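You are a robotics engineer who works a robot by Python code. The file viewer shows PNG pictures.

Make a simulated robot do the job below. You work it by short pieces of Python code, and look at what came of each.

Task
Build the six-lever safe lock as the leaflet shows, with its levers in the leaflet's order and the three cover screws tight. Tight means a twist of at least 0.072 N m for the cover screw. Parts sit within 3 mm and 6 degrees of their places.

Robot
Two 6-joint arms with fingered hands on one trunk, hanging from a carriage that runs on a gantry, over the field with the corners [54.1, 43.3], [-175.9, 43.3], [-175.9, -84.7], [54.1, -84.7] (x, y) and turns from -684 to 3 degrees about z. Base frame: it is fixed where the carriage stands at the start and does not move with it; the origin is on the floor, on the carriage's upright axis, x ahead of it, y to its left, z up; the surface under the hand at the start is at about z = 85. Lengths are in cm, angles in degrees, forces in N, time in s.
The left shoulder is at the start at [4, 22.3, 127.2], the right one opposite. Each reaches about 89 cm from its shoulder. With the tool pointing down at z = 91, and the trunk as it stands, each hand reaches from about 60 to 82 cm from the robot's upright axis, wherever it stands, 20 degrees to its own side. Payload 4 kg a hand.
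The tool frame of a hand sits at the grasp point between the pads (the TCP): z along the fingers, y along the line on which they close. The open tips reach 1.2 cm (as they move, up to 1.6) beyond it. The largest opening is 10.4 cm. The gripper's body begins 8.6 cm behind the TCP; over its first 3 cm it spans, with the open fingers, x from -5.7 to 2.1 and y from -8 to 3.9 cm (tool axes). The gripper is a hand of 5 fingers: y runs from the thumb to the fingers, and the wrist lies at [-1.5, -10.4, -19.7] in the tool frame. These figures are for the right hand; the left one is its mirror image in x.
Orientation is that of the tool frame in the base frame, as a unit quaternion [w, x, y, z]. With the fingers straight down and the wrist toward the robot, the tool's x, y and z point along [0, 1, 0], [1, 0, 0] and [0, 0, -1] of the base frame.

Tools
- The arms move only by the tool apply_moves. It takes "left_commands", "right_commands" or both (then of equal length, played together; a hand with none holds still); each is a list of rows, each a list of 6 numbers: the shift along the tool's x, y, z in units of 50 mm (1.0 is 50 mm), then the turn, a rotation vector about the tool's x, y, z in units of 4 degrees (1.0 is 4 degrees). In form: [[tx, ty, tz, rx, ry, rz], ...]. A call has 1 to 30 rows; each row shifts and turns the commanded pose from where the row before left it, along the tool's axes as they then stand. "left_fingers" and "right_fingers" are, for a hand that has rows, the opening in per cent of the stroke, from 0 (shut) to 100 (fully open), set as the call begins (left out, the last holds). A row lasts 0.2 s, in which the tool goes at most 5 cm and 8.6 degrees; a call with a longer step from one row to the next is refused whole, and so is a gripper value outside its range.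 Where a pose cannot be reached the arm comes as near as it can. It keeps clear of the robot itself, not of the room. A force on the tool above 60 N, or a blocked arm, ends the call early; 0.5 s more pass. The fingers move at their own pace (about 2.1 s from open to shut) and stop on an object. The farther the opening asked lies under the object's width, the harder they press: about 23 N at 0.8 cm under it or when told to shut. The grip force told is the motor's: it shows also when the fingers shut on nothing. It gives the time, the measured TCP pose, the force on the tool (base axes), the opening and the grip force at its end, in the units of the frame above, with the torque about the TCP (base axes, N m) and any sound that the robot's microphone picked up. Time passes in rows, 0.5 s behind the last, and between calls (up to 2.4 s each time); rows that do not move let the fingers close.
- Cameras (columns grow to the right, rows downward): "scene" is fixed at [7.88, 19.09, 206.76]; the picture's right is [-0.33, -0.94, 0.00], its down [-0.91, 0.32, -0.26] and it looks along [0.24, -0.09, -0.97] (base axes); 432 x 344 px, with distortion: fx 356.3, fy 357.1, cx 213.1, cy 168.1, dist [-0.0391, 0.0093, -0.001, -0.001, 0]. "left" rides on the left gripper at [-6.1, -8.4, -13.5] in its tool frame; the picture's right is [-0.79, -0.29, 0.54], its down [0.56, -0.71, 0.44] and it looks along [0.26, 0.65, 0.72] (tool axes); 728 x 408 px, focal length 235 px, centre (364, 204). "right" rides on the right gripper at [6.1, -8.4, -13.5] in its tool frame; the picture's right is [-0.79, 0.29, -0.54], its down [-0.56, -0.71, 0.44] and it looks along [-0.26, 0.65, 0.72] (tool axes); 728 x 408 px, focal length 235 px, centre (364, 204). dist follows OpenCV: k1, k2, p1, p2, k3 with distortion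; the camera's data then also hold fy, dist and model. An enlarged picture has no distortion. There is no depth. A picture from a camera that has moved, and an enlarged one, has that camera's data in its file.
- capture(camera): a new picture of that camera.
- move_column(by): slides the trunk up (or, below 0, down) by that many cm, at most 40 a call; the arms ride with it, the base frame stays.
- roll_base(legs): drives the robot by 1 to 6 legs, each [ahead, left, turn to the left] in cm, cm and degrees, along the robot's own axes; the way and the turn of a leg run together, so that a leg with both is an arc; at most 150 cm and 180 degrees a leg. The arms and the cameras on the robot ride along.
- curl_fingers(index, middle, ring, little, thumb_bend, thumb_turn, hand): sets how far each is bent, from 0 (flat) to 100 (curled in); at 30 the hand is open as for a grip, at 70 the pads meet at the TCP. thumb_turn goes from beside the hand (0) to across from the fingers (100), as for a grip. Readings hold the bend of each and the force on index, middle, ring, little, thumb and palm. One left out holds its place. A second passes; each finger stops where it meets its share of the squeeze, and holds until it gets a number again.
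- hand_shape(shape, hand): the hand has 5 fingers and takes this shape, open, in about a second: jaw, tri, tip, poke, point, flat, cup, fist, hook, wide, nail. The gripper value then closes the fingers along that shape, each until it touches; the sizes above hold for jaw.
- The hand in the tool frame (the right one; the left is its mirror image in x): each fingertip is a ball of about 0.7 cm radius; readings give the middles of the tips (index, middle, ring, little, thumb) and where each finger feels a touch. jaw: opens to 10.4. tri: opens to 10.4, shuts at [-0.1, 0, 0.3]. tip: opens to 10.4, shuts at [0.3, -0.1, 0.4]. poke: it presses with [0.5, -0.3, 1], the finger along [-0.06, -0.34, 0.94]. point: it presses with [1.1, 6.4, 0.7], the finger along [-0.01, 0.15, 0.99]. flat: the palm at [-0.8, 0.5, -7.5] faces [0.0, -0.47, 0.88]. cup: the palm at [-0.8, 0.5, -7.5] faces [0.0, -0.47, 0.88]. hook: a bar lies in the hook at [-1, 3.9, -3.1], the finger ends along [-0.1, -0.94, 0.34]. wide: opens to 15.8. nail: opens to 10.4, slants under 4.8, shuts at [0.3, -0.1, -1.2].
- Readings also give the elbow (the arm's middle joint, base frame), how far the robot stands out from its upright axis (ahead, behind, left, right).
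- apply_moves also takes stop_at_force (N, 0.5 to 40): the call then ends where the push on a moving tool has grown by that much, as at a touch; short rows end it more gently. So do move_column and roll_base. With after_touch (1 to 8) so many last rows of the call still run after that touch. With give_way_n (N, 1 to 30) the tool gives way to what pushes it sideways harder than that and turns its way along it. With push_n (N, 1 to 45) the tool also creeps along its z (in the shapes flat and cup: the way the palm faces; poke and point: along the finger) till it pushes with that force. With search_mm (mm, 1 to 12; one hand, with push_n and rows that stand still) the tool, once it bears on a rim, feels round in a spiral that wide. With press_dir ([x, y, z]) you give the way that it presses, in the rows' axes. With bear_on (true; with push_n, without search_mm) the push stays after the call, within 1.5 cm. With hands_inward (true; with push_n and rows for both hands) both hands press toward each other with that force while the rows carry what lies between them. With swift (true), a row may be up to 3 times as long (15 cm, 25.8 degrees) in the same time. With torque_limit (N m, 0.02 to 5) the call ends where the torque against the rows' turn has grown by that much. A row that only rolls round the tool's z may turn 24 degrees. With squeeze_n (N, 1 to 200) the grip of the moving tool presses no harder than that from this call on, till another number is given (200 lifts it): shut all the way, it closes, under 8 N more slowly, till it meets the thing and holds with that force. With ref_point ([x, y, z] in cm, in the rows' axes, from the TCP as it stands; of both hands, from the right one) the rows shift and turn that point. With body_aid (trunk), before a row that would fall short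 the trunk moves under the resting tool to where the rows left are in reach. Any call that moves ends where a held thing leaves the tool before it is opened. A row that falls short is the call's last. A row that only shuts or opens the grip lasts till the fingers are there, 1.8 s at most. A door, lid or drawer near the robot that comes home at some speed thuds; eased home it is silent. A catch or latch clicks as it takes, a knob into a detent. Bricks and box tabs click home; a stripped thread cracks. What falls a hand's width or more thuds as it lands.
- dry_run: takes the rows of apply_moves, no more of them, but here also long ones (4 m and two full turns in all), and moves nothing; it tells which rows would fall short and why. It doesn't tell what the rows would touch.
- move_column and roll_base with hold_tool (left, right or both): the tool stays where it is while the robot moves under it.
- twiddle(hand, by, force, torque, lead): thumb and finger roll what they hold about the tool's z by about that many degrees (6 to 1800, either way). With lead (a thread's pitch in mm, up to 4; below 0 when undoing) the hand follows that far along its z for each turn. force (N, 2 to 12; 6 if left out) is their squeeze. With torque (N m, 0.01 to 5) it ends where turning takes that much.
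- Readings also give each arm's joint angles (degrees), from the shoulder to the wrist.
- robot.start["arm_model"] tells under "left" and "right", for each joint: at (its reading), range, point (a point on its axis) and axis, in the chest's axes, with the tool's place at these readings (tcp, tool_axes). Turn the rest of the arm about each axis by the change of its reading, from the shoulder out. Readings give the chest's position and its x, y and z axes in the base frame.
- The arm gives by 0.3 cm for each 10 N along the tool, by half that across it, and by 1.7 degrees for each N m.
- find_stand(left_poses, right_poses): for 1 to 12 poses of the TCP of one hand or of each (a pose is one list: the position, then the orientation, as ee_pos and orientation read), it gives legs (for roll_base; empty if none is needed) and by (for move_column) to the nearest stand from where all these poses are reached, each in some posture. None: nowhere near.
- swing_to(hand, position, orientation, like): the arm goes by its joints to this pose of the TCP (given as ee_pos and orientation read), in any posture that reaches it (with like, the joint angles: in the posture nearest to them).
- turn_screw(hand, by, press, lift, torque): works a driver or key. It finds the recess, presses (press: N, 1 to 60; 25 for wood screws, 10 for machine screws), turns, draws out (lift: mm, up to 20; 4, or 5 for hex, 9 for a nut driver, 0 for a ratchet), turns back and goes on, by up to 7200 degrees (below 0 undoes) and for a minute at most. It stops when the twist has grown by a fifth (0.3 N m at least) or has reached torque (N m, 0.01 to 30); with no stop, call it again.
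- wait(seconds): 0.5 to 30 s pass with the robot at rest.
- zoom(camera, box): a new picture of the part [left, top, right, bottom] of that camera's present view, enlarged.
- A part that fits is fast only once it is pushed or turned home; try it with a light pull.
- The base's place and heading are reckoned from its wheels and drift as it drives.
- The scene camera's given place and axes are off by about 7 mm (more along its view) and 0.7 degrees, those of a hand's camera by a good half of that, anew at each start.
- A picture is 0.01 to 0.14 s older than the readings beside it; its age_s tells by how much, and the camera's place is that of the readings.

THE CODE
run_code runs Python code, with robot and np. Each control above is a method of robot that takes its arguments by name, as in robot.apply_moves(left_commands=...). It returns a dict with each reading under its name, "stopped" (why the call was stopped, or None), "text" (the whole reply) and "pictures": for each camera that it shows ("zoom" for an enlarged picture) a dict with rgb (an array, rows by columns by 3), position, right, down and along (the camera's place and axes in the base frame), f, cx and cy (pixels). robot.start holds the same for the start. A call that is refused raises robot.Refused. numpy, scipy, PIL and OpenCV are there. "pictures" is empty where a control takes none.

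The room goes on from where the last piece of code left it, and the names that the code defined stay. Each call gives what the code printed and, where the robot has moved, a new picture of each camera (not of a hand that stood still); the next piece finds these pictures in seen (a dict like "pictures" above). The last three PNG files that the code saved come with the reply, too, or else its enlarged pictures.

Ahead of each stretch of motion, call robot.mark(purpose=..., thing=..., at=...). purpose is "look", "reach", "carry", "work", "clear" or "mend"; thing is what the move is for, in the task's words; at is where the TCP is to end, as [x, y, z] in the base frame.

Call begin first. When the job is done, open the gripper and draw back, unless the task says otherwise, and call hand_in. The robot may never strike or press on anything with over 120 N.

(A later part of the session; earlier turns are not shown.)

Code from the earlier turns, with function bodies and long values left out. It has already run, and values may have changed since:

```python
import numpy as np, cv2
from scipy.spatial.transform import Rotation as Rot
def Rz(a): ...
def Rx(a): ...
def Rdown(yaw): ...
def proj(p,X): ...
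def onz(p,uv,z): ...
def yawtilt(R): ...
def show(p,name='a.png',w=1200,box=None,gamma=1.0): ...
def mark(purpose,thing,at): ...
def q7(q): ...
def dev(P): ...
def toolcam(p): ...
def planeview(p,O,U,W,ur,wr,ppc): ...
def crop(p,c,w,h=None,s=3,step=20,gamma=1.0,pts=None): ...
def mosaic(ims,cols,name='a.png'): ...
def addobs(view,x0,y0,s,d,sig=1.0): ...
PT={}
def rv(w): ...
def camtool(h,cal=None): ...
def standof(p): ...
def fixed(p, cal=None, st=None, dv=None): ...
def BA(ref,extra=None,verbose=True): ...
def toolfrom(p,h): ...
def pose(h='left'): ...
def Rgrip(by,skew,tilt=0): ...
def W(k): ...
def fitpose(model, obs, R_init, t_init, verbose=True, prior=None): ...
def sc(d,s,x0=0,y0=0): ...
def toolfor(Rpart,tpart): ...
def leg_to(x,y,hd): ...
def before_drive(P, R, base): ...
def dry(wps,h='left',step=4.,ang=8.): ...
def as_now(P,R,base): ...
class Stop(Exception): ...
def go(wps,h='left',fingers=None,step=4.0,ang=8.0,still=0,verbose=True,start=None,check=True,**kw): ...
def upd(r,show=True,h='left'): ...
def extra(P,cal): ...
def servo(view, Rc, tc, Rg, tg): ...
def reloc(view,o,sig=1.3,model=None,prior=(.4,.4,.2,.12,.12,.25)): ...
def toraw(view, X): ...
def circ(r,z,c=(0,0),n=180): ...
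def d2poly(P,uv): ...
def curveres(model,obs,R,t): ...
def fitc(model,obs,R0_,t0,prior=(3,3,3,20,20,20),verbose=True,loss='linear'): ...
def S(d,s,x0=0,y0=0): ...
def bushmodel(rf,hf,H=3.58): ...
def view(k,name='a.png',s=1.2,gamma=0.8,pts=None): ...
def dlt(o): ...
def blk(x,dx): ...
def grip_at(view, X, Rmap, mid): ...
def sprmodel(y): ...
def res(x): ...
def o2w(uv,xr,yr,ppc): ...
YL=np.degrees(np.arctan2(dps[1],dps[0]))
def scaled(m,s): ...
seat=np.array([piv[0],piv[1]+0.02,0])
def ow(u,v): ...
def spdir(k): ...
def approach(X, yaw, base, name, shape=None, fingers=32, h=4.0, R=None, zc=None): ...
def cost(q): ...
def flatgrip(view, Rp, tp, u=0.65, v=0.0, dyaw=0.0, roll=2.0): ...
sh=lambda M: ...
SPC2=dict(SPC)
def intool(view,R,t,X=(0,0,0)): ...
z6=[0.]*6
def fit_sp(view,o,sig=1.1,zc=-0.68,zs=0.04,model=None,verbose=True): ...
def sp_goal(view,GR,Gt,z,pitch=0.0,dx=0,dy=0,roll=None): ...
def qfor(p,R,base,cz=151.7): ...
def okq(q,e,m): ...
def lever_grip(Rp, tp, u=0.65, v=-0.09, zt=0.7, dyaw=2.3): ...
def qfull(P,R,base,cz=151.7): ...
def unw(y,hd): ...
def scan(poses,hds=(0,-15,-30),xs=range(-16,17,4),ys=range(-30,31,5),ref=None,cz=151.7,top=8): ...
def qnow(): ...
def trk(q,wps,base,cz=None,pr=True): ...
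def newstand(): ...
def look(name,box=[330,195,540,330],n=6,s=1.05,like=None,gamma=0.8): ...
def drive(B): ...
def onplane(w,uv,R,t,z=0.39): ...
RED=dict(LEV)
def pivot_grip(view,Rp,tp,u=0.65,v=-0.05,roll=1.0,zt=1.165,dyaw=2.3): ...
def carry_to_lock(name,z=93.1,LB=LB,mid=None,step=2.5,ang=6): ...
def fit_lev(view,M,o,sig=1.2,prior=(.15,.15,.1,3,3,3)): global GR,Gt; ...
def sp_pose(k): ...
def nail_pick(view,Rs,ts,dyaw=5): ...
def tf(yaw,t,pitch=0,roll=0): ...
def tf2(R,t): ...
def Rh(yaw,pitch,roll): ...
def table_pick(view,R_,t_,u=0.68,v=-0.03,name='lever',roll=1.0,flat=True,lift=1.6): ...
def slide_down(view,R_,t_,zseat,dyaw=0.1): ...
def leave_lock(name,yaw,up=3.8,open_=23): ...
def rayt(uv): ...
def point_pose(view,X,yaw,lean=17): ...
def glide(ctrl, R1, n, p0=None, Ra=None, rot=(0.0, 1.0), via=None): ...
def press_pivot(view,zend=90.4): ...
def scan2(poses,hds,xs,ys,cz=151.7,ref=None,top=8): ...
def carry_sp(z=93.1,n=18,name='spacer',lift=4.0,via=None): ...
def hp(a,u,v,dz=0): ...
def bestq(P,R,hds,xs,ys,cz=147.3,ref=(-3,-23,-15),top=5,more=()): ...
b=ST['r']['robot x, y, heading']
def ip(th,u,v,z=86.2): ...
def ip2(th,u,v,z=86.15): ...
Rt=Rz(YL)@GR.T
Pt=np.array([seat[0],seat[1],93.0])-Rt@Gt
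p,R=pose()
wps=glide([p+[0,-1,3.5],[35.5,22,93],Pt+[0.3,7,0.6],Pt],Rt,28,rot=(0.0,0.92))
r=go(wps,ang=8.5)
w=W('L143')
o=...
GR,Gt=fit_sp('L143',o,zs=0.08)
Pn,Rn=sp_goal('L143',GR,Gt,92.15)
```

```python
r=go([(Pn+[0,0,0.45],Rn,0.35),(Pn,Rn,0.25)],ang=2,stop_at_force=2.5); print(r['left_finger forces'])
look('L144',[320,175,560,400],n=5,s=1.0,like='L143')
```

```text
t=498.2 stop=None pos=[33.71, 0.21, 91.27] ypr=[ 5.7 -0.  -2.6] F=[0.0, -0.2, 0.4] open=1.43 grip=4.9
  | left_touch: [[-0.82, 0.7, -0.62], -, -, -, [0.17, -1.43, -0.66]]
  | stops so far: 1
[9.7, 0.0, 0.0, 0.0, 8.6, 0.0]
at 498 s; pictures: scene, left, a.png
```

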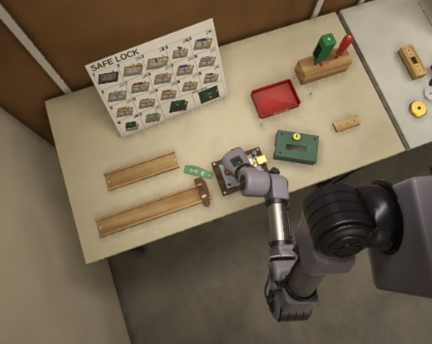

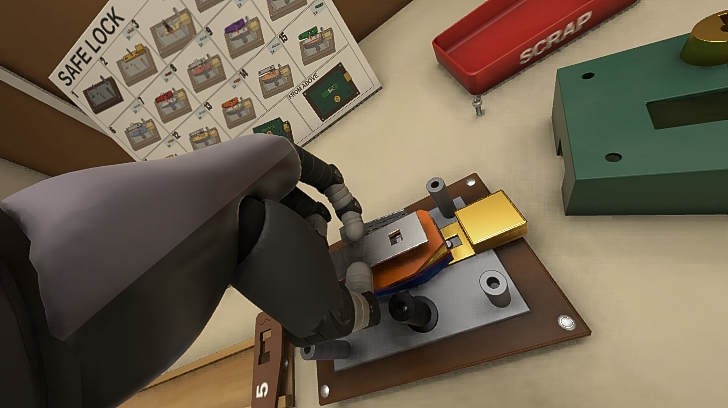

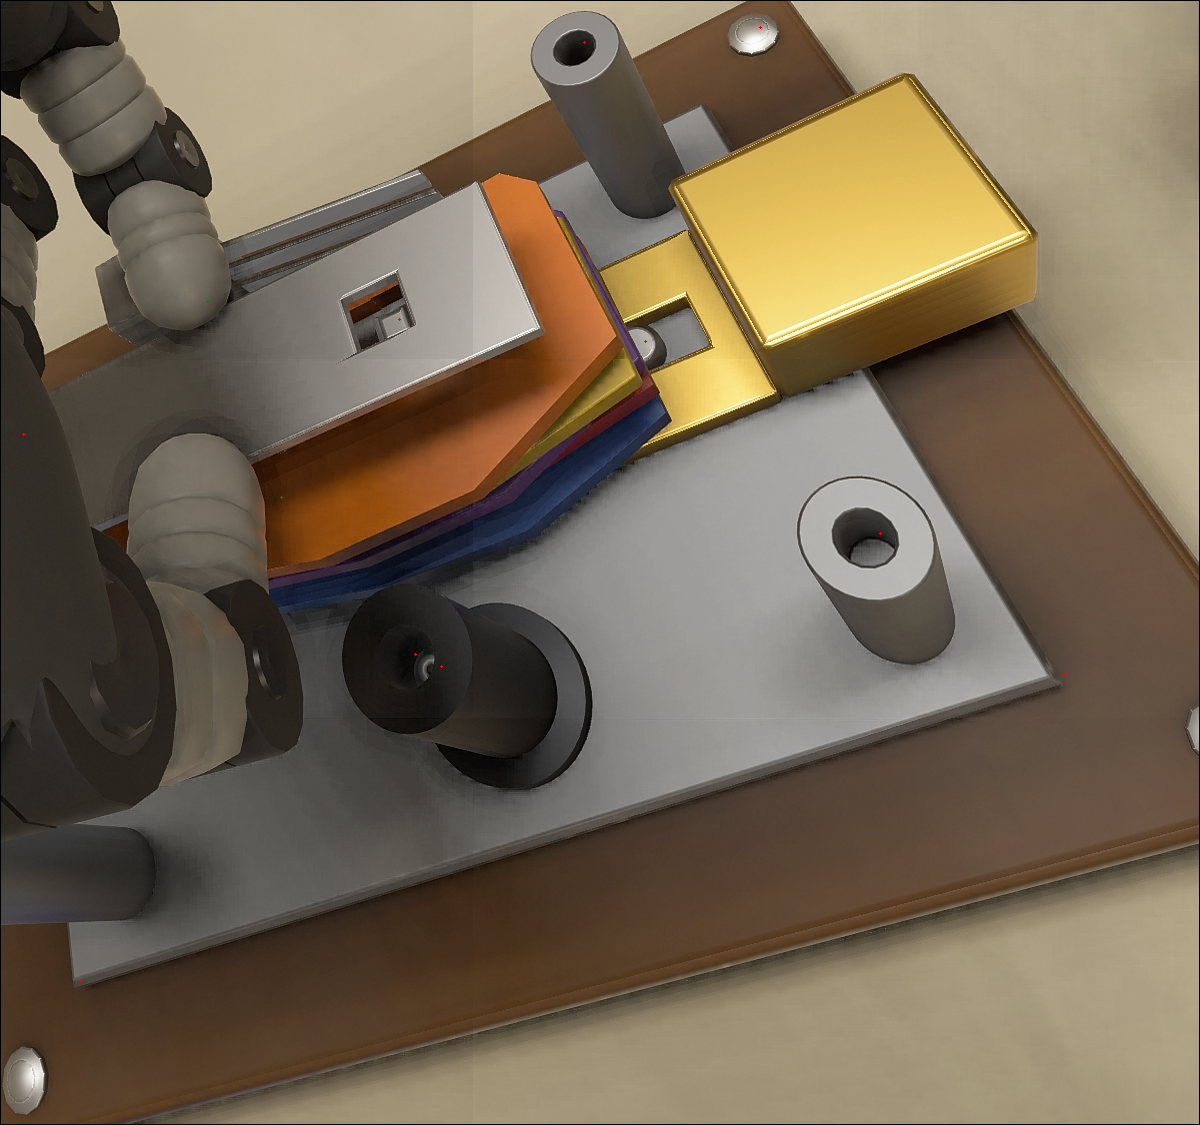

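```python
reloc('L144',S({'bushtop':(407,659),'PN':(865,537),'PF':(575,48),'cNL':(75,981),'cFR':(703,105),'wFR':(753,34),'cNR':(1052,677),'wNL':(25,1080)},1.0))
o=S({'b':(479,181),'d':(542,328),'q1':(339,296),'q2':(399,269),'q3':(416,324),'q4':(357,352),'far':[(46,393),(140,347),(280,278),(400,219)],'near':[(92,527),(262,450),(380,399),(480,355)]},1.0)
GR,Gt=fit_sp('L144',o,zs=0.06)
w=W('L144'); Rc=w['tR']@GR; tc=w['tp']+w['tR']@Gt
print('stump in spacer',Rc.T@(PT['stump']-tc),'piv',Rc.T@(PT['piv']-tc), proj(w,[PT['stump']]))
Pn,Rn=sp_goal('L144',GR,Gt,91.33,pitch=-1.0); Pn=Pn+[0,0,0.07]; print(Pn-pose()[0],yawtilt(Rn))
if np.linalg.norm((Pn-pose()[0])[:2])>0.3: raise Stop('large')
r=go([(Pn+[0,0,0.75],Rn,0.15),(Pn,Rn,0.19)],ang=2,stop_at_force=2.5); print(r['left_finger forces'])
look('L145',[320,175,560,400],n=5,s=1.0,like='L144')
```

```text
reloc L144 [ 0.085 -0.045  0.161  0.088  0.029 -0.07 ] px [2.3 1.2 1.1 1.  1.3 1.6 1.2 1.8]
L144 com in tool [ 0.02 -0.23 -0.71] ypr [-96.1   2.6  -1.4] rms 1.00
stump in spacer [ 6.714  0.072 -0.398] piv [-0.016  0.018 -0.334] [[391.494 324.153]]
now [33.7   4.1  92.18] [-90.4   0.   -1.1]
[ 0.043  0.025 -0.713] [ 6.189 -0.002 -3.753]
t=499.6 stop=None pos=[33.9, 0.14, 90.77] ypr=[ 6.3 -0.1 -3.9] F=[-0.8, -0.3, -1.2] open=1.43 grip=5.4
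  | left_touch: [[-0.84, 0.71, -0.59], -, -, -, [0.07, -1.43, -0.72]]
  | stops so far: 1
[10.4, 0.0, 0.1, 0.1, 8.6, 0.1]
at 500 s; pictures: scene, left, a.png
```

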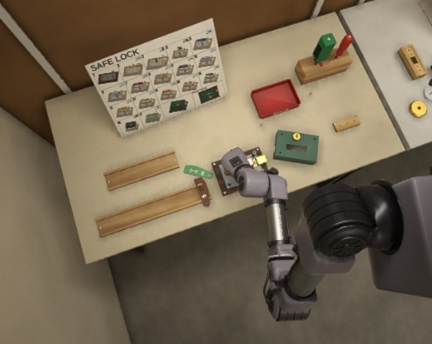

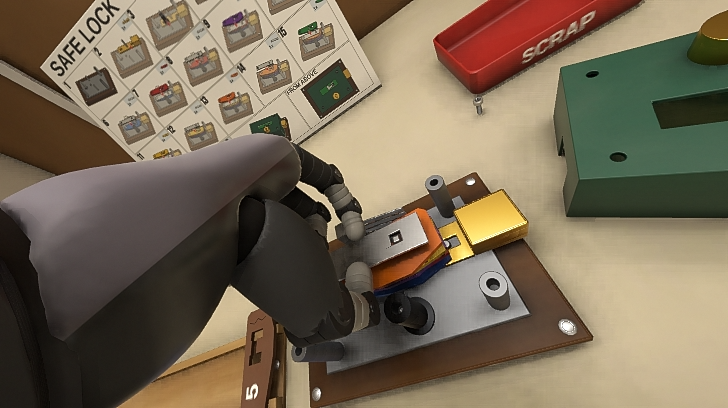

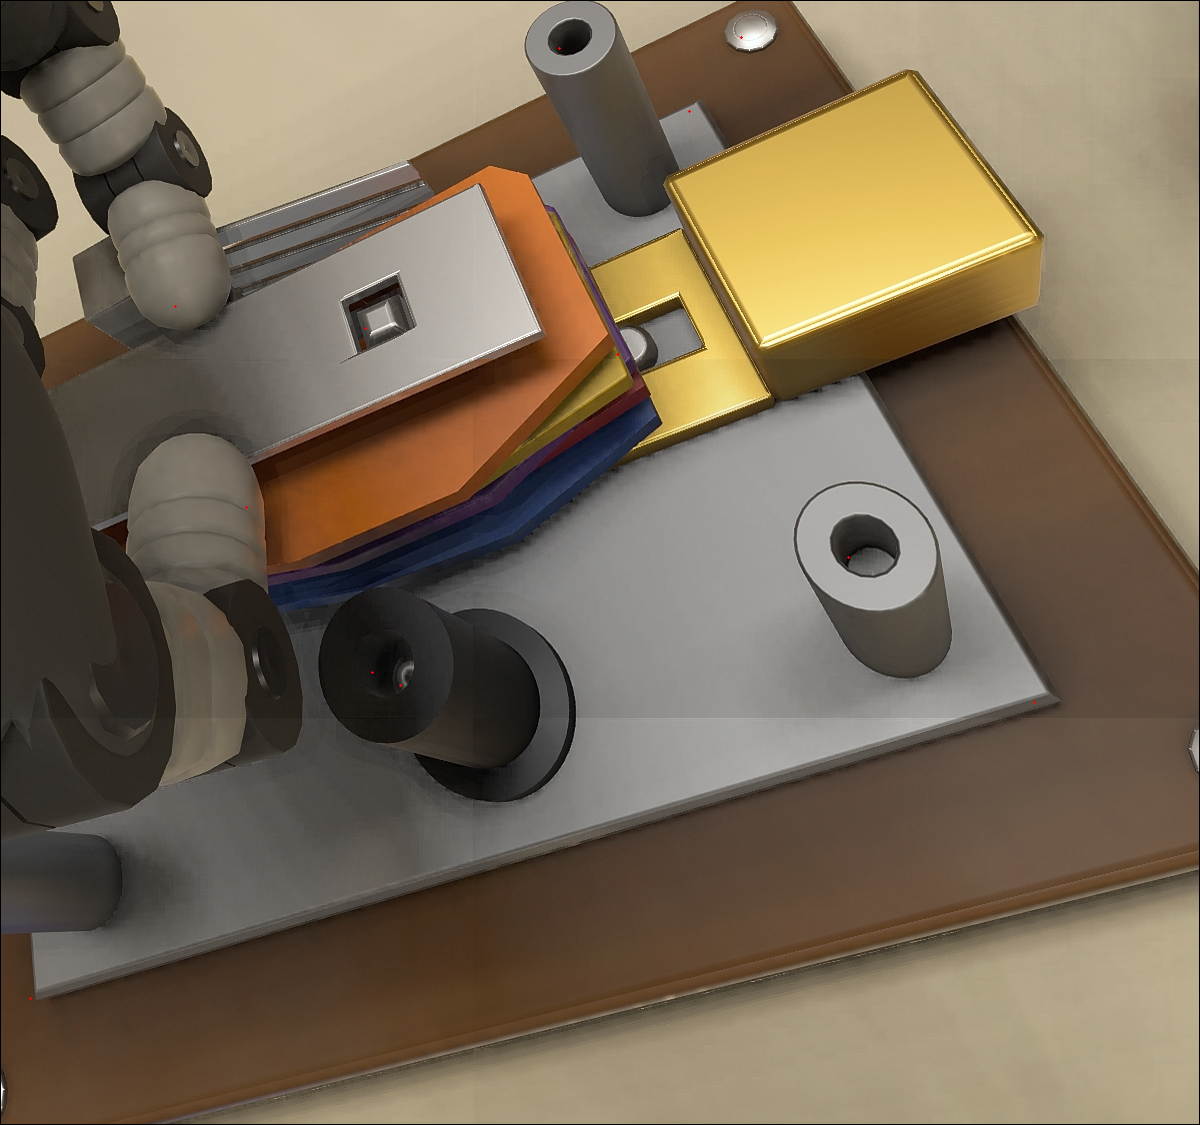

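```python
reloc('L145',S({'bushtop':(386,665),'PN':(866,545),'PF':(570,37),'cNL':(36,993),'cFR':(697,103),'wFR':(751,30),'cNR':(1050,694),'stump':(381,318)},1.0))
o=S({'b':(479,184),'d':(543,331),'q1':(339,298),'q2':(399,271),'q3':(416,326),'q4':(357,354),'far':[(46,393),(140,347),(280,279),(400,221)],'near':[(92,527),(262,451),(380,401),(480,358)]},1.0)
GR,Gt=fit_sp('L145',o,zs=0.06)
w=W('L145'); Rc=w['tR']@GR; tc=w['tp']+w['tR']@Gt
print(tc,Rot.from_matrix(Rc).as_euler('ZYX',degrees=True),'stump in spacer',Rc.T@(PT['stump']-tc),'piv',Rc.T@(PT['piv']-tc))
```

```text
reloc L145 [ 0.054  0.144  0.096 -0.089  0.042 -0.114] px [2.1 0.9 2.  1.4 1.9 0.5 0.7 4.4]
L145 com in tool [ 0.04 -0.24 -0.72] ypr [-96.    3.4  -1.2] rms 1.05
[33.779  4.111 91.526] [-89.926  -0.49   -0.644] stump in spacer [ 6.725 -0.077  0.196] piv [-0.004 -0.075  0.322]
at 500 s; pictures: none, as the robot has not moved
```

```python
r=upd(robot.apply_moves(left_commands=[[0,-0.006,0.022,0,0,0]]*2,stop_at_force=2.0)); print(r['left_finger forces'])
p,R=pose(); mark('clear','spacer',p+[0,0,0.5])
r=go([(p+[0,0,0.05],R,0.05),(p+[0,0,0.15],R,0.1),(p+[0,0,0.4],R,0.25)],fingers=22,still=1); print(r['left_fingertips'],r['left_finger forces'])
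look('L146',[320,175,560,400],n=5,s=1.0,like='L145')
```

```text
t=500.3 stop=None pos=[33.86, 0.05, 90.48] ypr=[ 6.3 -0.2 -3.8] F=[0.4, -0.4, -0.4] open=1.44 grip=4.9
  | left_touch: [[-0.8, 0.68, -0.63], -, -, -, [0.17, -1.42, -0.77]]
  | stops so far: 1
[11.1, 0.0, 0.0, 0.0, 8.9, 0.0]
t=502.2 stop=None pos=[33.83, 0.26, 90.78] ypr=[ 6.3 -0.1 -3.9] F=[-0.8, -0.2, -1.0] open=2.33 grip=0.1
  | stops so far: 1
[[-0.8, 1.81, -1.06], [0.97, -0.31, -5.1], [2.46, -0.66, -6.06], [4.22, -1.02, -6.37], [-0.08, -1.94, -1.3]] [0.0, 0.0, 0.0, 0.0, 0.0, 0.1]
at 502 s; pictures: scene, left, a.png
```

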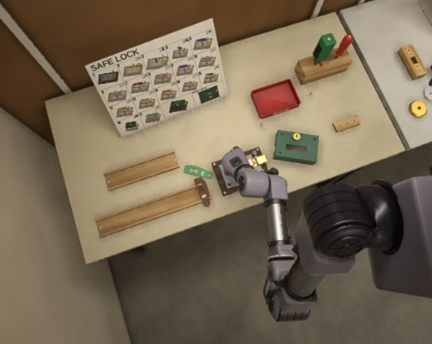

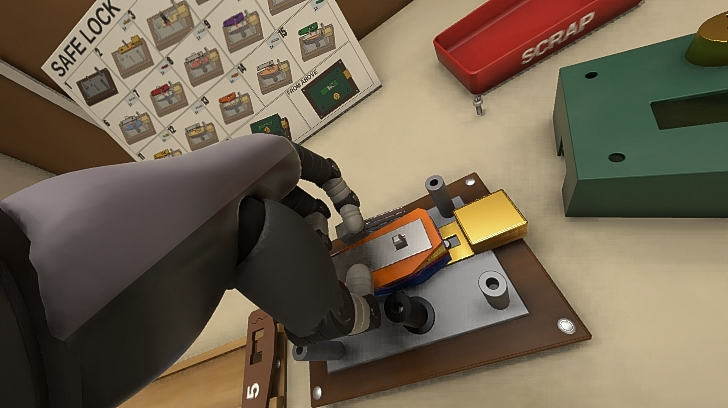

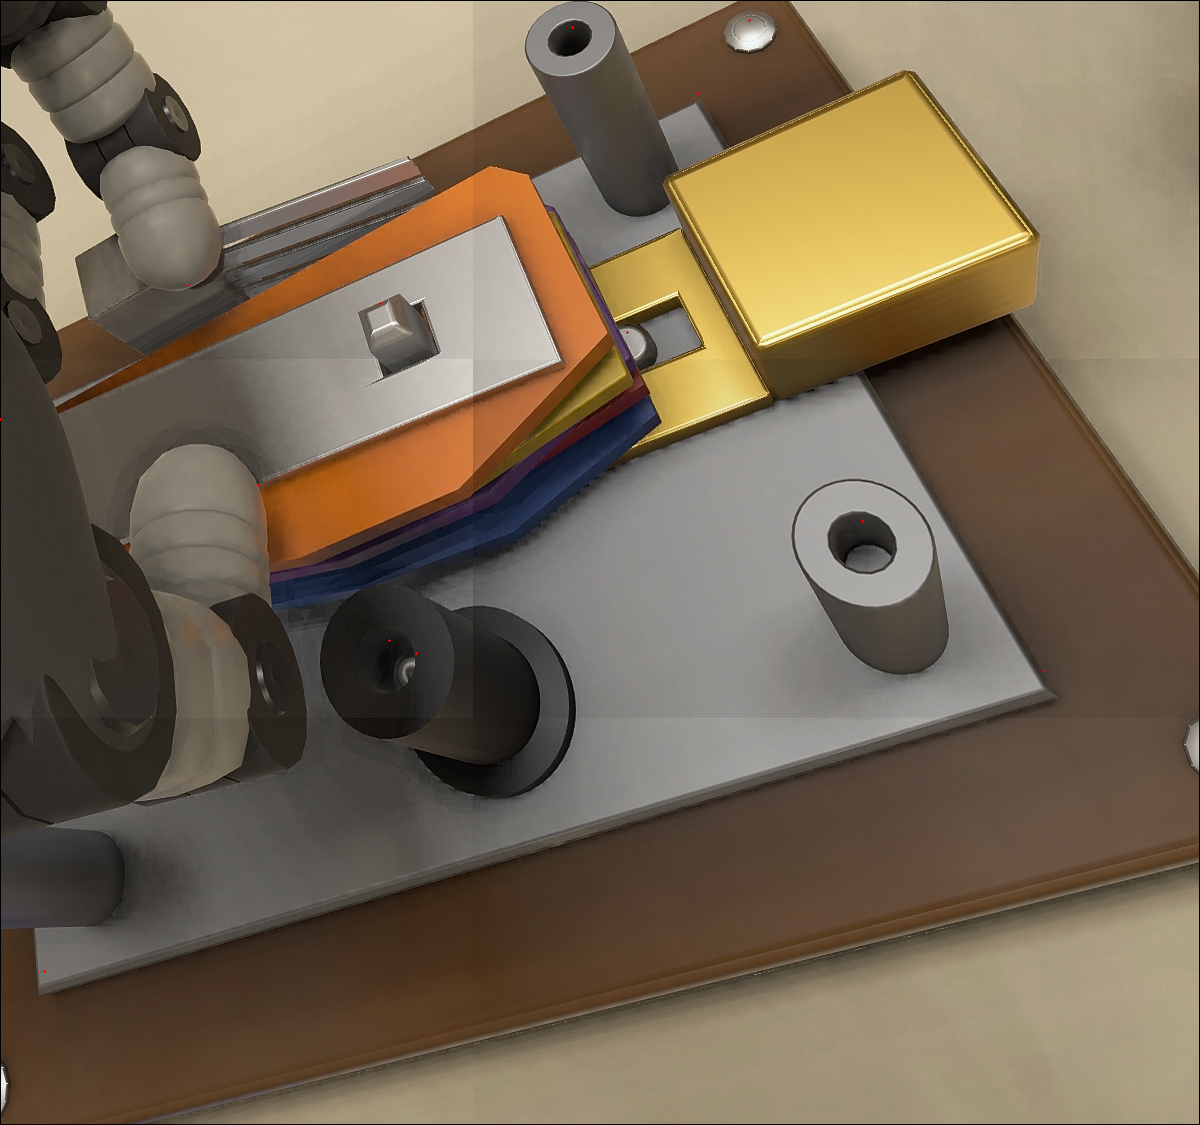

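```python
reloc('L146',S({'bushtop':(387,661),'PN':(863,542),'PF':(570,38),'cNL':(39,988),'cFR':(697,102),'wFR':(750,32),'cNR':(1045,688),'stump':(380,318)},1.0))
w=W('L146')
for k,uv,z in (('s b',(502,215),91.02),('s d',(564,362),91.02),('s q2',(424,298),91.02),('s q3',(440,353),91.02),('s q4',(381,378),91.02),('far',(58,411),91.02),('near',(262,482),91.02),('near',(118,541),91.02),('o t1',(491,166),90.84),('o t3',(613,334),90.84)):
    print(k,np.ravel(onz(w,uv,z)).round(2))
o=S({'b':(502,215),'d':(564,362),'q2':(424,298),'q3':(440,353),'q4':(381,378),'far':[(58,411),(200,349),(350,282)],'near':[(118,541),(262,482),(400,427)]},1.0)
Rs,ts=fitc(SPC2,[(w,o,1.1)],Rz(YL),np.r_[seat[:2],90.9],prior=(.08,.08,1.5,3,15,4))
w=W('S24'); show(w,'b.png'); print(w['rgb'].shape)
```

```text
reloc L146 [ 0.237  0.055  0.074 -0.089  0.038 -0.166] px [1.9 0.4 1.5 1.4 1.9 2.1 0.9 2.5]
s b [34.76 -4.46 91.02]
s d [32.55 -4.44 91.02]
s q2 [34.11 -3.1  91.02]
s q3 [33.3  -3.05 91.02]
s q4 [33.31 -2.21 91.02]
far [34.92  2.71 91.02]
near [32.64 -0.25 91.02]
near [32.66  2.02 91.02]
o t1 [35.64 -4.56 90.84]
o t3 [32.71 -5.09 90.84]
t [33.716  4.085 91.065] ypr [-90.665   0.848  -0.223] rms 0.98 max 2.3 sd [0.05 0.02 0.1  0.71 0.81 0.36]
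(748, 884, 3)
at 502 s; pictures: b.png
```

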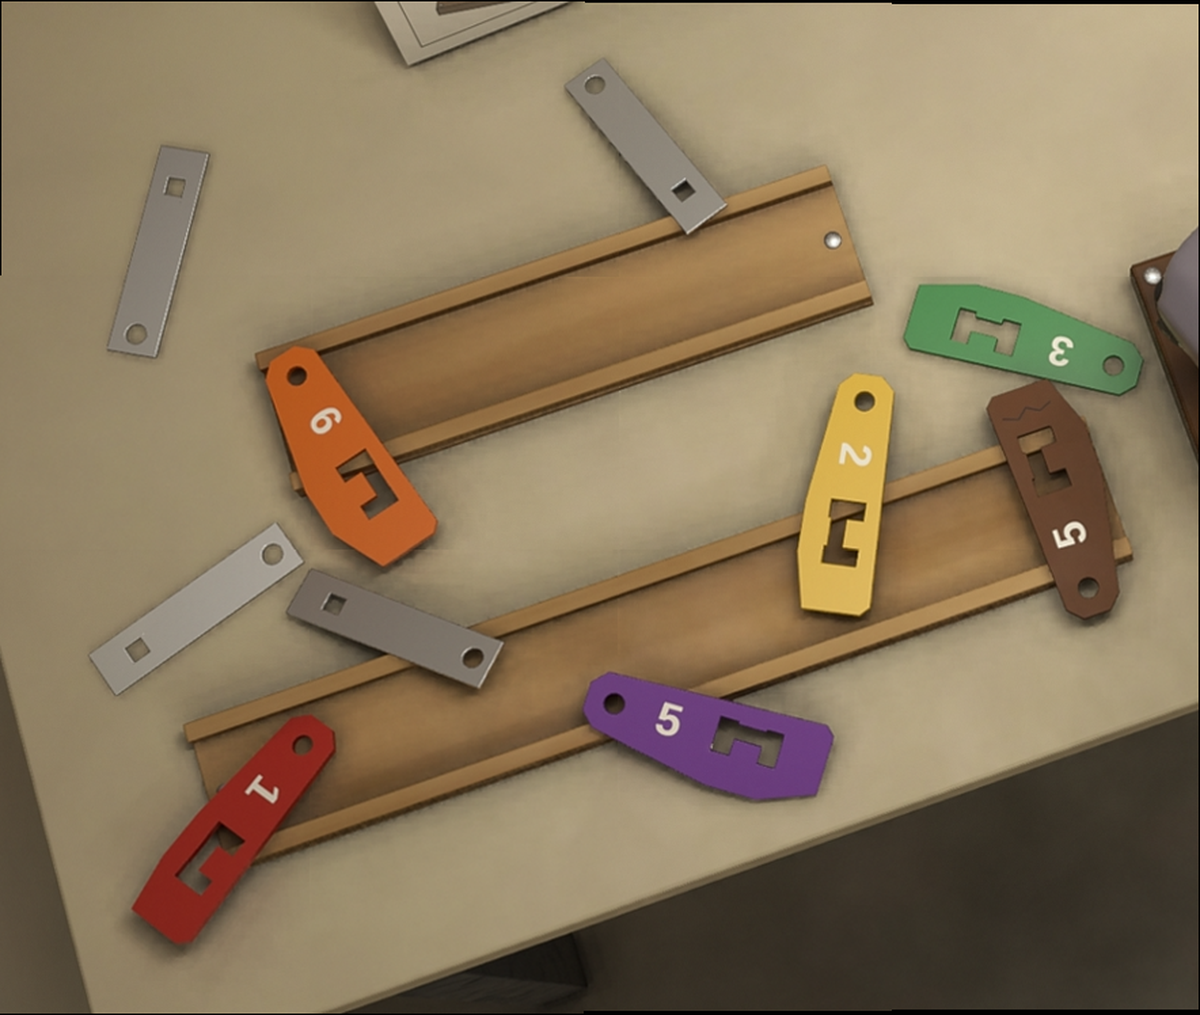

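```python
GRN={k:v for k,v in RED.items() if k not in('b1','b2')}
Rg0=Rz(55.6); tg0=np.array([35.1,10.3,85.3])
NAIL=np.array([0,-1.7,1.08])
Rg=Rdown(12)@Rx(-15); X=Rg0@[6.72,0,0]+tg0; Pg=X-Rg@NAIL; print(X,Pg)
p,R=pose(); p1=p+[0,0,0.9]
wps=[(p1,R,0.9)]+glide([p1+[0,0,4.0],Pg+[-1,-5,9.5],Pg+[0,0,6.5]],Rg,9,p0=p1,Ra=R,rot=(0.25,1))
trk(qnow(),wps+[(Pg,Rg)],b)
mark('clear','spacer',p1+[0,0,3]); mark('reach','green lever',Pg)
r=go(wps,ang=8.5)
if r['stopped']: raise Stop('stopped')
r=upd(robot.hand_shape(shape='tri',hand='left'))
r=go(glide([Pg+[0,0,6.0],Pg+[0,0,2.0]],Rg,9),fingers=14,ang=8.5,still=1); print(r['left_fingertips'],r['left_joint angles'])
look('L147',[310,180,560,408],n=5,s=1.0)
```

```text
[38.897 15.845 85.3  ] [40.229 16.128 86.783]
q [-30.  28.  80. -53. -16.  98.] margin 25 J2min 6 err 0.00 ymax 20 maxstep 10
t=504.7 stop=None pos=[40.18, 16.04, 93.13] ypr=[ 12.2 -14.8   0.1] F=[-0.1, 0.0, 1.2] open=2.33 grip=0.1
  | stops so far: 1
t=505.6 stop=None pos=[40.2, 16.01, 93.12] ypr=[ 12.2 -14.8   0.1] F=[-0.7, -0.6, -0.7] open=9.4 grip=0.1
  | stops so far: 1
t=509.7 stop=None pos=[40.33, 15.91, 88.96] ypr=[ 12.2 -14.9   0.2] F=[1.2, -0.2, 0.1] open=1.52 grip=0.0
  | stops so far: 1
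[[-0.74, 1.5, 0.42], [0.97, 1.5, 0.37], [2.62, -0.72, -5.46], [4.15, -0.97, -6.28], [0.01, -1.57, 0.3]] [-32.3, 29.4, 0.0, 86.4, -44.4, -20.2, 90.1]
at 510 s; pictures: scene, left, a.png
```

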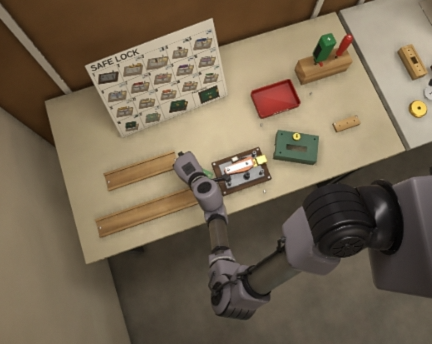

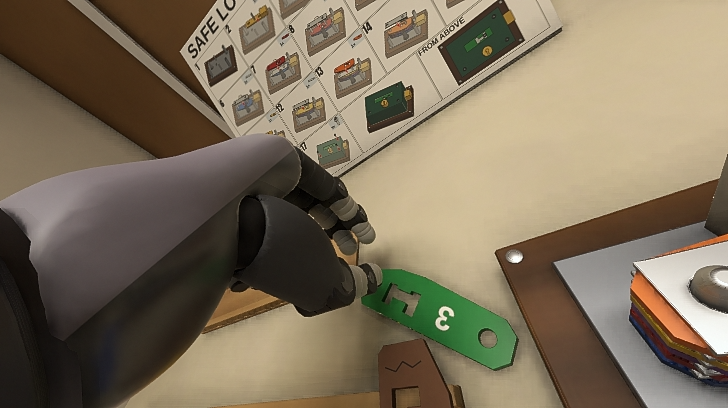

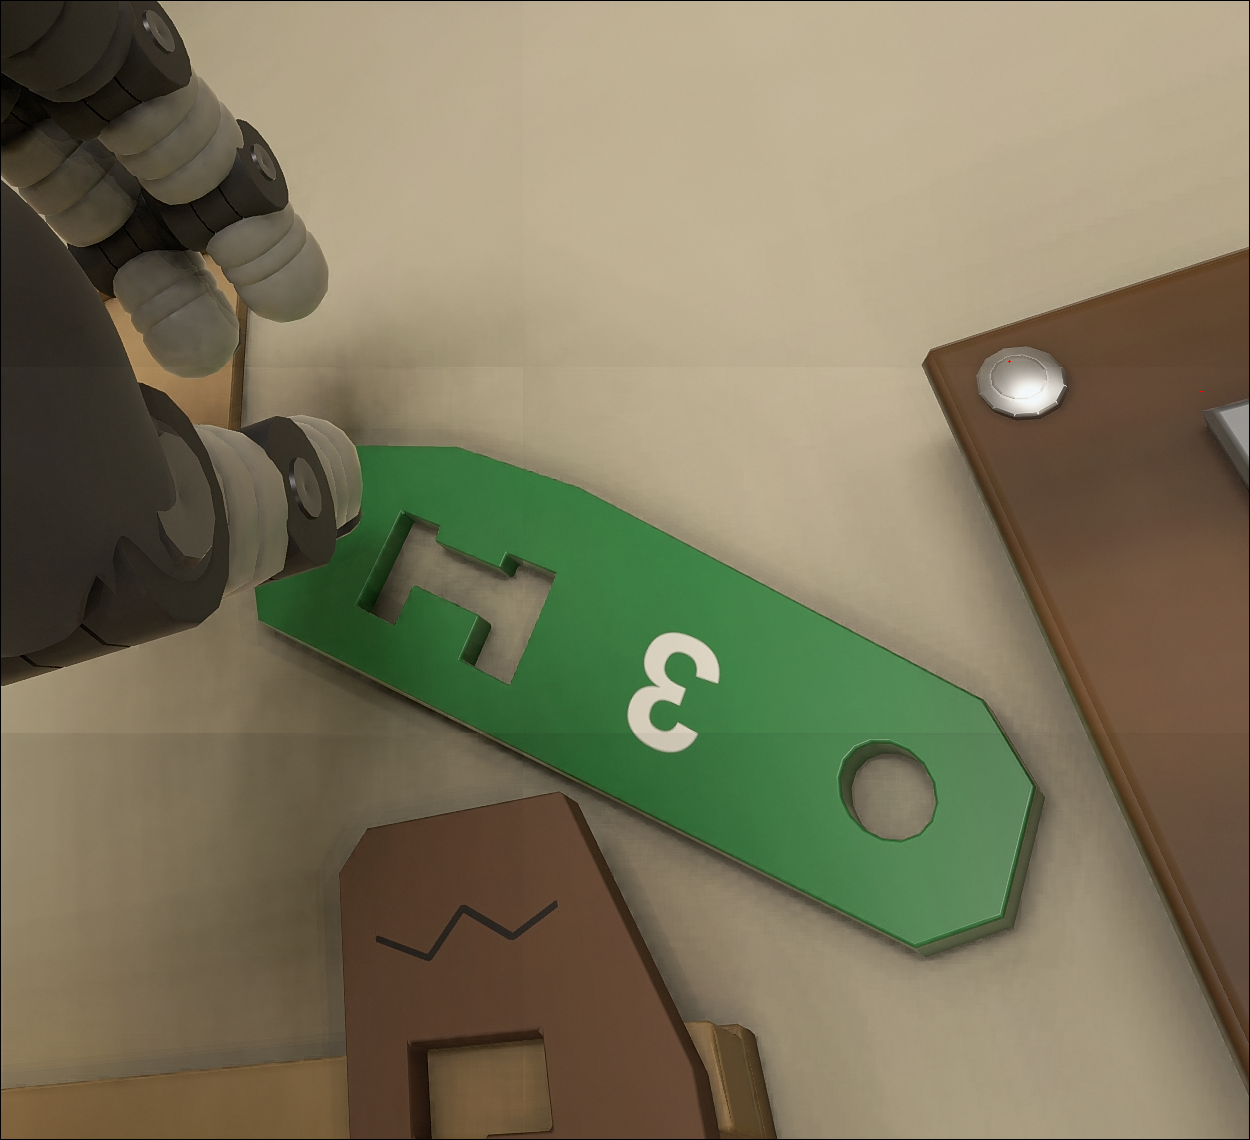

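```python
o=S({'c':(887,790),'p1':(984,700),'p2':(1034,786),'p3':(1003,914),'p4':(917,946),'t1':(259,619),'t2':(255,587),'g1':(401,511),'g2':(358,604),'g3':(556,573),'g4':(512,685)},1.0)
w=W('L147'); R_,t_=fitc(GRN,[(w,o,1.2)],Rg0,tg0,prior=(1,1,.3,8,1,1))
for k,uv in (('b2',(457,447)),('b1',(581,488))): print(k,onplane(w,np.array(uv),R_,t_))
th0=Rot.from_matrix(R_).as_euler('ZYX',degrees=True)[0]; X=R_@[6.72,0,0]+t_; print(X)
from math import comb
def bez(C,n):
    C=[np.array(c,float) for c in C]; m=len(C)-1
    return [sum(comb(m,k)*s**k*(1-s)**(m-k)*C[k] for k in range(m+1)) for s in np.linspace(0,1,n+1)]
def tract(path,th,L=5.5):
    B=path[0]-L*np.array([np.cos(np.radians(th)),np.sin(np.radians(th))]); out=[]
    for P in path:
        d=P-B; d/=np.linalg.norm(d); B=P-L*d; out.append((P,np.degrees(np.arctan2(d[1],d[0]))))
    return out
path=bez([X[:2],X[:2]+[3.5,0.2],[46.5,13.5],[48.5,7.0]],60)
for P,th in tract(path,th0)[::6]:
    Rl=Rz(th); tl=np.r_[P,0]-Rl@[6.72,0,0]; print(P.round(1),round(th),'hole',tl[:2].round(1),'t1',(Rl@GRN['t1']+tl)[:2].round(1),'p4',(Rl@GRN['p4']+tl)[:2].round(1),'p2',(Rl@GRN['p2']+tl)[:2].round(1))
look('L148',[608,215,728,400],n=4,s=1.4)
```

```text
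t [35.169 10.334 85.165] ypr [55.493 -0.833 -0.508] rms 0.75 max 1.5 sd [0.02 0.01 0.06 0.34 0.54 0.07]
b2 [[ 6.74 -1.95  0.39]]
b1 [[ 4.54 -1.95  0.39]]
[38.976 15.871 85.263]
[39.  15.9] 55 hole [35.2 10.3] t1 [38.9 18.5] p4 [33.8 10.5] p2 [35.  9.]
[40.  15.8] 47 hole [35.4 10.9] t1 [40.3 18.4] p4 [34.2 11.3] p2 [35.1  9.7]
[41.1 15.6] 38 hole [35.8 11.5] t1 [41.8 18.1] p4 [34.6 12.1] p2 [35.2 10.3]
[42.2 15.3] 28 hole [36.3 12.1] t1 [43.3 17.6] p4 [35.2 12.8] p2 [35.5 11. ]
[43.3 14.7] 19 hole [36.9 12.6] t1 [44.7 16.8] p4 [35.9 13.5] p2 [36.  11.6]
[44.3 13.9] 9 hole [37.7 12.9] t1 [46.1 15.8] p4 [36.9 14. ] p2 [36.6 12.2]
[45.3 13. ] -2 hole [38.6 13.2] t1 [47.4 14.5] p4 [38.  14.4] p2 [37.4 12.7]
[46.2 11.8] -13 hole [39.7 13.3] t1 [48.6 12.9] p4 [39.3 14.6] p2 [38.4 13. ]
[47.1 10.4] -23 hole [40.9 13.1] t1 [49.6 11.1] p4 [40.8 14.4] p2 [39.6 13. ]
[47.8  8.8] -34 hole [42.3 12.6] t1 [50.4  9. ] p4 [42.4 13.9] p2 [40.9 12.8]
[48.5  7. ] -44 hole [43.7 11.7] t1 [51.1  6.7] p4 [44.1 13. ] p2 [42.4 12.1]
at 510 s; pictures: a.png
```

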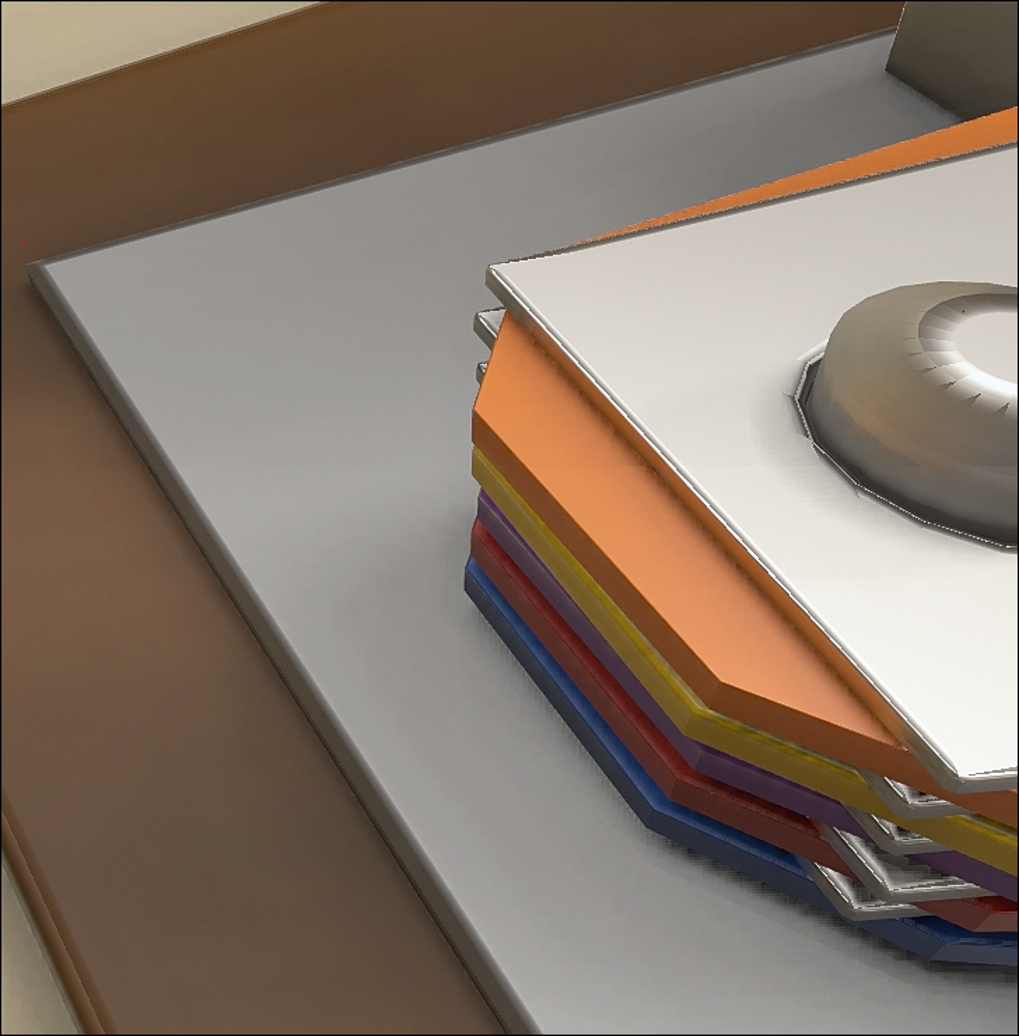

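```python
GRN['b2']=np.array([6.74,-1.95,.39]); GRN['b1']=np.array([4.54,-1.95,.39])
NAIL=np.array([0,-1.75,1.05])
Pg,Rg=grip_at('L147',np.r_[X[:2],85.25],Rdown(12)@Rx(-15),NAIL); print(Pg)
r=go([(Pg+[0,0,0.7],Rg,0.6),(Pg+[0,0,-0.35],Rg,0.2)],stop_at_force=2.5); print(r['left_finger forces'],r['left_fingertips'])
look('L149',[310,180,560,408],n=4,s=1.0)
```

```text
[40.364 16.166 86.717]
t=511.6 stop=stopped in row 7 (left hand): the force on the tool changed by as much as was asked; the commanded pose now lies on the row's line, as far along as the tool got pos=[40.37, 16.17, 86.91] ypr=[ 12.4 -15.   -0.6] F=[-0.4, -1.1, 2.4] open=1.42 grip=0.0
  | left_touch: [-, -, -, -, [0.42, -1.66, 1.23]]
  | stops so far: 1
  | stopped in row 7 (left hand): the force on the tool changed by as much as was asked; the commanded pose now lies on the row's line, as far along as the tool got
[0.0, 0.1, 0.0, 0.0, 2.2, 0.1] [[-0.74, 1.5, 0.42], [0.97, 1.5, 0.37], [2.62, -0.72, -5.46], [4.15, -0.97, -6.28], [0.01, -1.57, 0.3]]
at 512 s; pictures: scene, left, a.png
```

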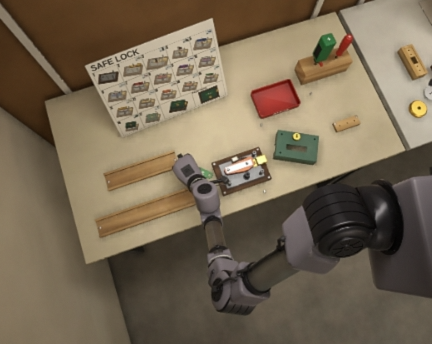

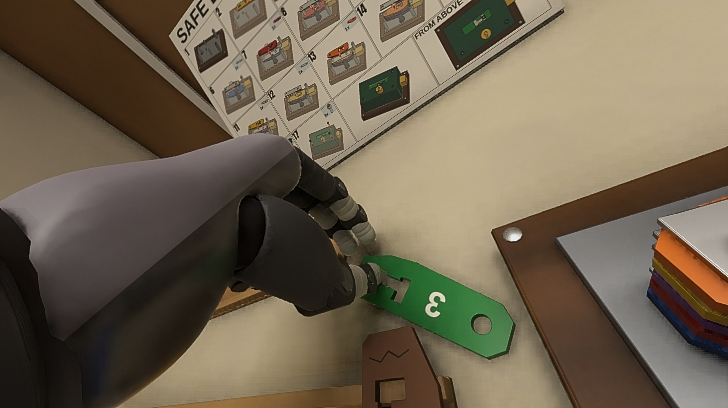

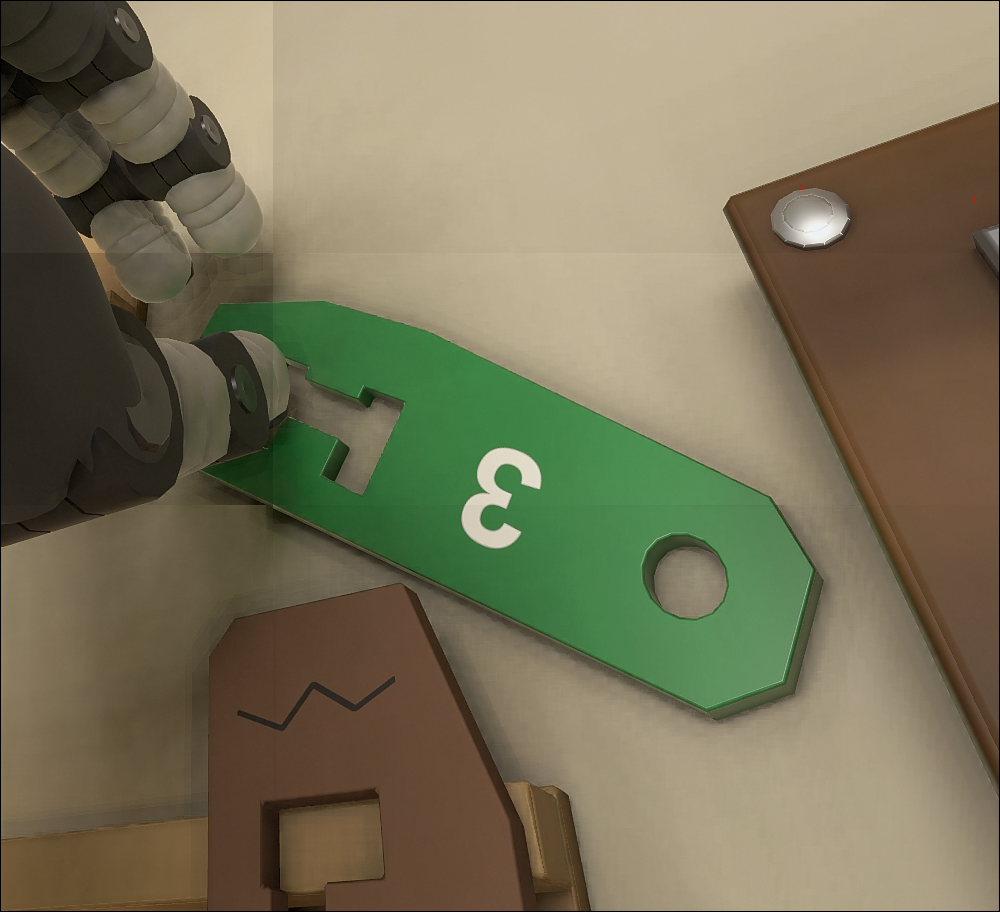

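```python
o=S({'c':(686,577),'p1':(769,496),'p2':(815,568),'p3':(785,681),'p4':(708,711),'t3':(221,304),'g3':(405,401),'g4':(362,496),'b2':(323,301),'b1':(431,333)},1.0)
w=W('L149'); R2,t2=fitc(GRN,[(w,{k:v for k,v in o.items() if k!='t3'},1.2)],R_,t_,prior=(1,1,.2,8,1,1))
print('t3',onplane(w,np.array((221,304)),R2,t2))
for X_ in ([0.42,-1.66,1.03],[-0.4,-1.66,1.03],[0,-1.57,0.1]):
    print(R2.T@(w['tp']+w['tR']@X_-t2))
```

```text
t [35.074 10.456 85.177] ypr [55.454 -1.089  0.196] rms 1.14 max 2.8 sd [0.02 0.01 0.06 0.55 0.48 0.12]
t3 [[ 9.06 -1.32  0.39]]
[7.118 0.318 0.263]
[ 6.556 -0.279  0.283]
[6.74  0.128 1.196]
at 512 s; pictures: none, as the robot has not moved
```

```python
p,R=pose(); N0=p+R@NAIL; uax=R2[:,0]
N1=N0-0.2*uax*[1,1,0]; N2=N1+[0,0,-0.25]
pts=bez([N2[:2],N2[:2]+[3.5,0.2],[46.5,13.5],[48.5,7.0]],200); s=np.r_[0,np.cumsum(np.linalg.norm(np.diff(pts,axis=0),axis=1))]; print(s[-1])
n=20; wps=[(N1-R@NAIL,R,1),(N2-R@NAIL,R,1),(N2-R@NAIL+[0,0,-0.01],R,1)]
for i in range(1,n+1):
    x=i/n; sx=(0.45*x+0.55*(3*x*x-2*x**3))*s[-1]; P=np.array([np.interp(sx,s,np.array(pts)[:,k]) for k in (0,1)])
    Ri=Rz(30*x)@R; wps.append((np.r_[P,N2[2]]-Ri@NAIL,Ri,2))
trk(qnow(),wps,b); mark('work','green lever',wps[-1][0])
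r=go(wps,ang=8,push_n=2.5,press_dir=(R.T@[0,0,-1]).round(3).tolist()); print(r['left_finger forces'])
look('L150',[300,180,560,408],n=4,s=1.0)
```

```text
14.221640522765913
q [ -5.   7.  72. -51. -48.  89.] margin 30 J2min 7 err 0.00 ymax 17 maxstep 3
t=516.7 stop=None pos=[49.63, 7.8, 86.66] ypr=[ 42.  -15.   -0.4] F=[0.6, 0.9, 3.0] open=1.46 grip=0.0
  | left_touch: [-, -, -, -, [-0.01, -1.74, 0.78]]
  | stops so far: 1
[0.0, 0.0, 0.0, 0.0, 4.1, 0.1]
at 517 s; pictures: scene, left, a.png
```

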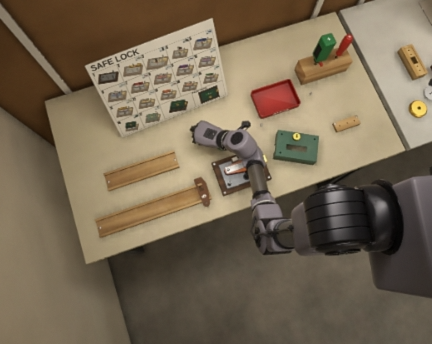

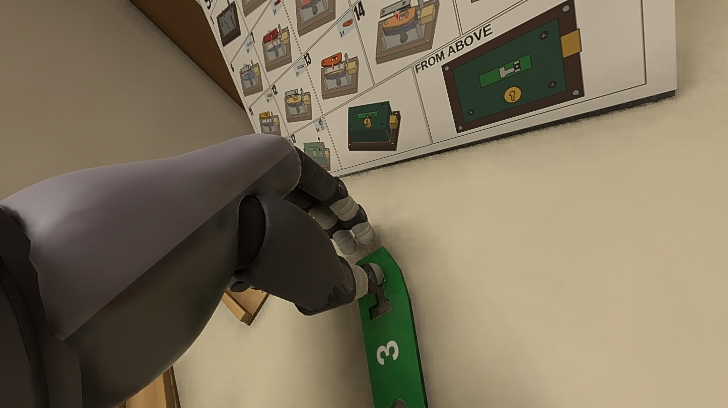

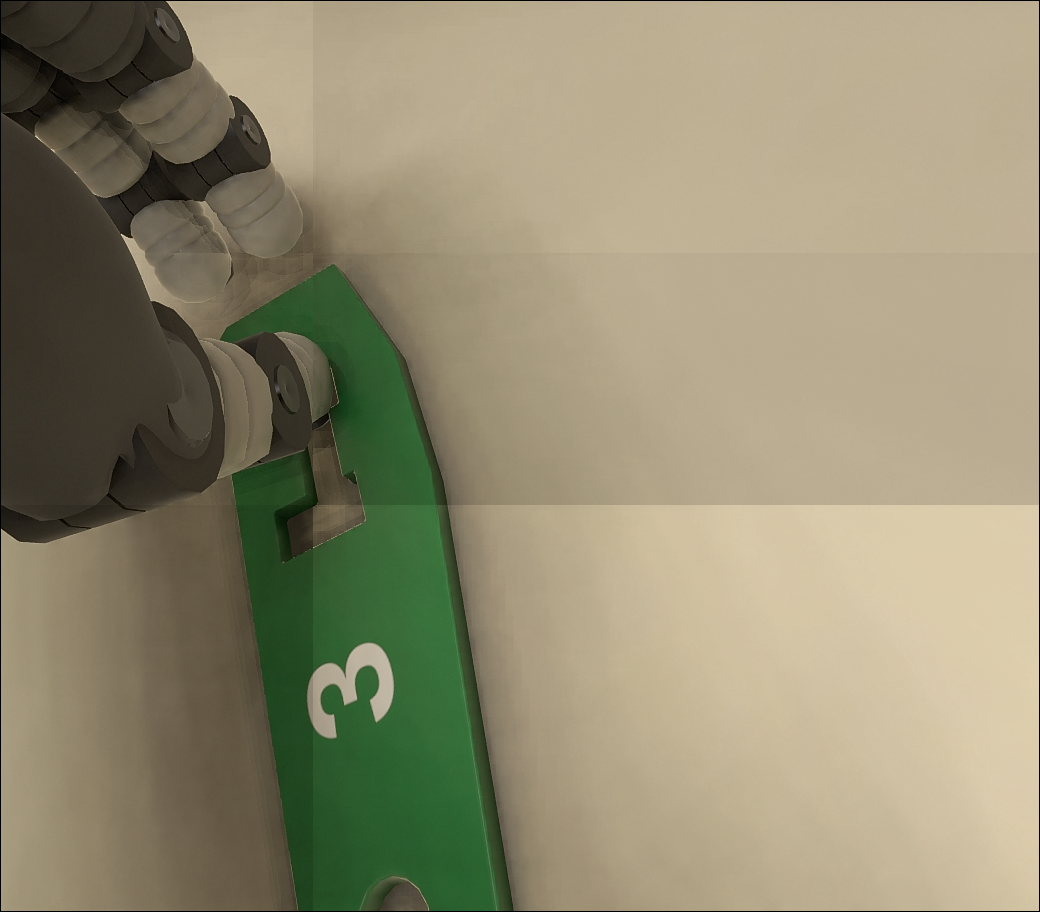

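```python
o=S({'t3':(334,264),'b2':(399,353),'b1':(437,474),'g3':(366,520),'g4':(283,563),'t2':(226,328),'edge':[(233,490),(265,700),(297,900)]},1.0)
w=W('L150'); R_,t_=fitc(GRN,[(w,o,1.2)],Rz(50),np.array([44.3,1.8,85.2]),prior=(3,3,.15,30,1,1))
for X_ in ([0.42,-1.66,1.03],[-0.4,-1.66,1.03],[0,-1.57,0.1]):
    print(R_.T@(w['tp']+w['tR']@X_-t_))
print(R_@[6.72,0,0]+t_)
```

```text
t [43.33   2.361 85.432] ypr [42.042  0.743  1.767] rms 0.80 max 2.1 sd [0.01 0.05 0.06 0.43 0.4  0.21]
[ 7.012  0.34  -0.076]
[ 7.01  -0.479 -0.046]
[ 6.842 -0.045  0.858]
[48.32   6.861 85.345]
at 517 s; pictures: none, as the robot has not moved
```

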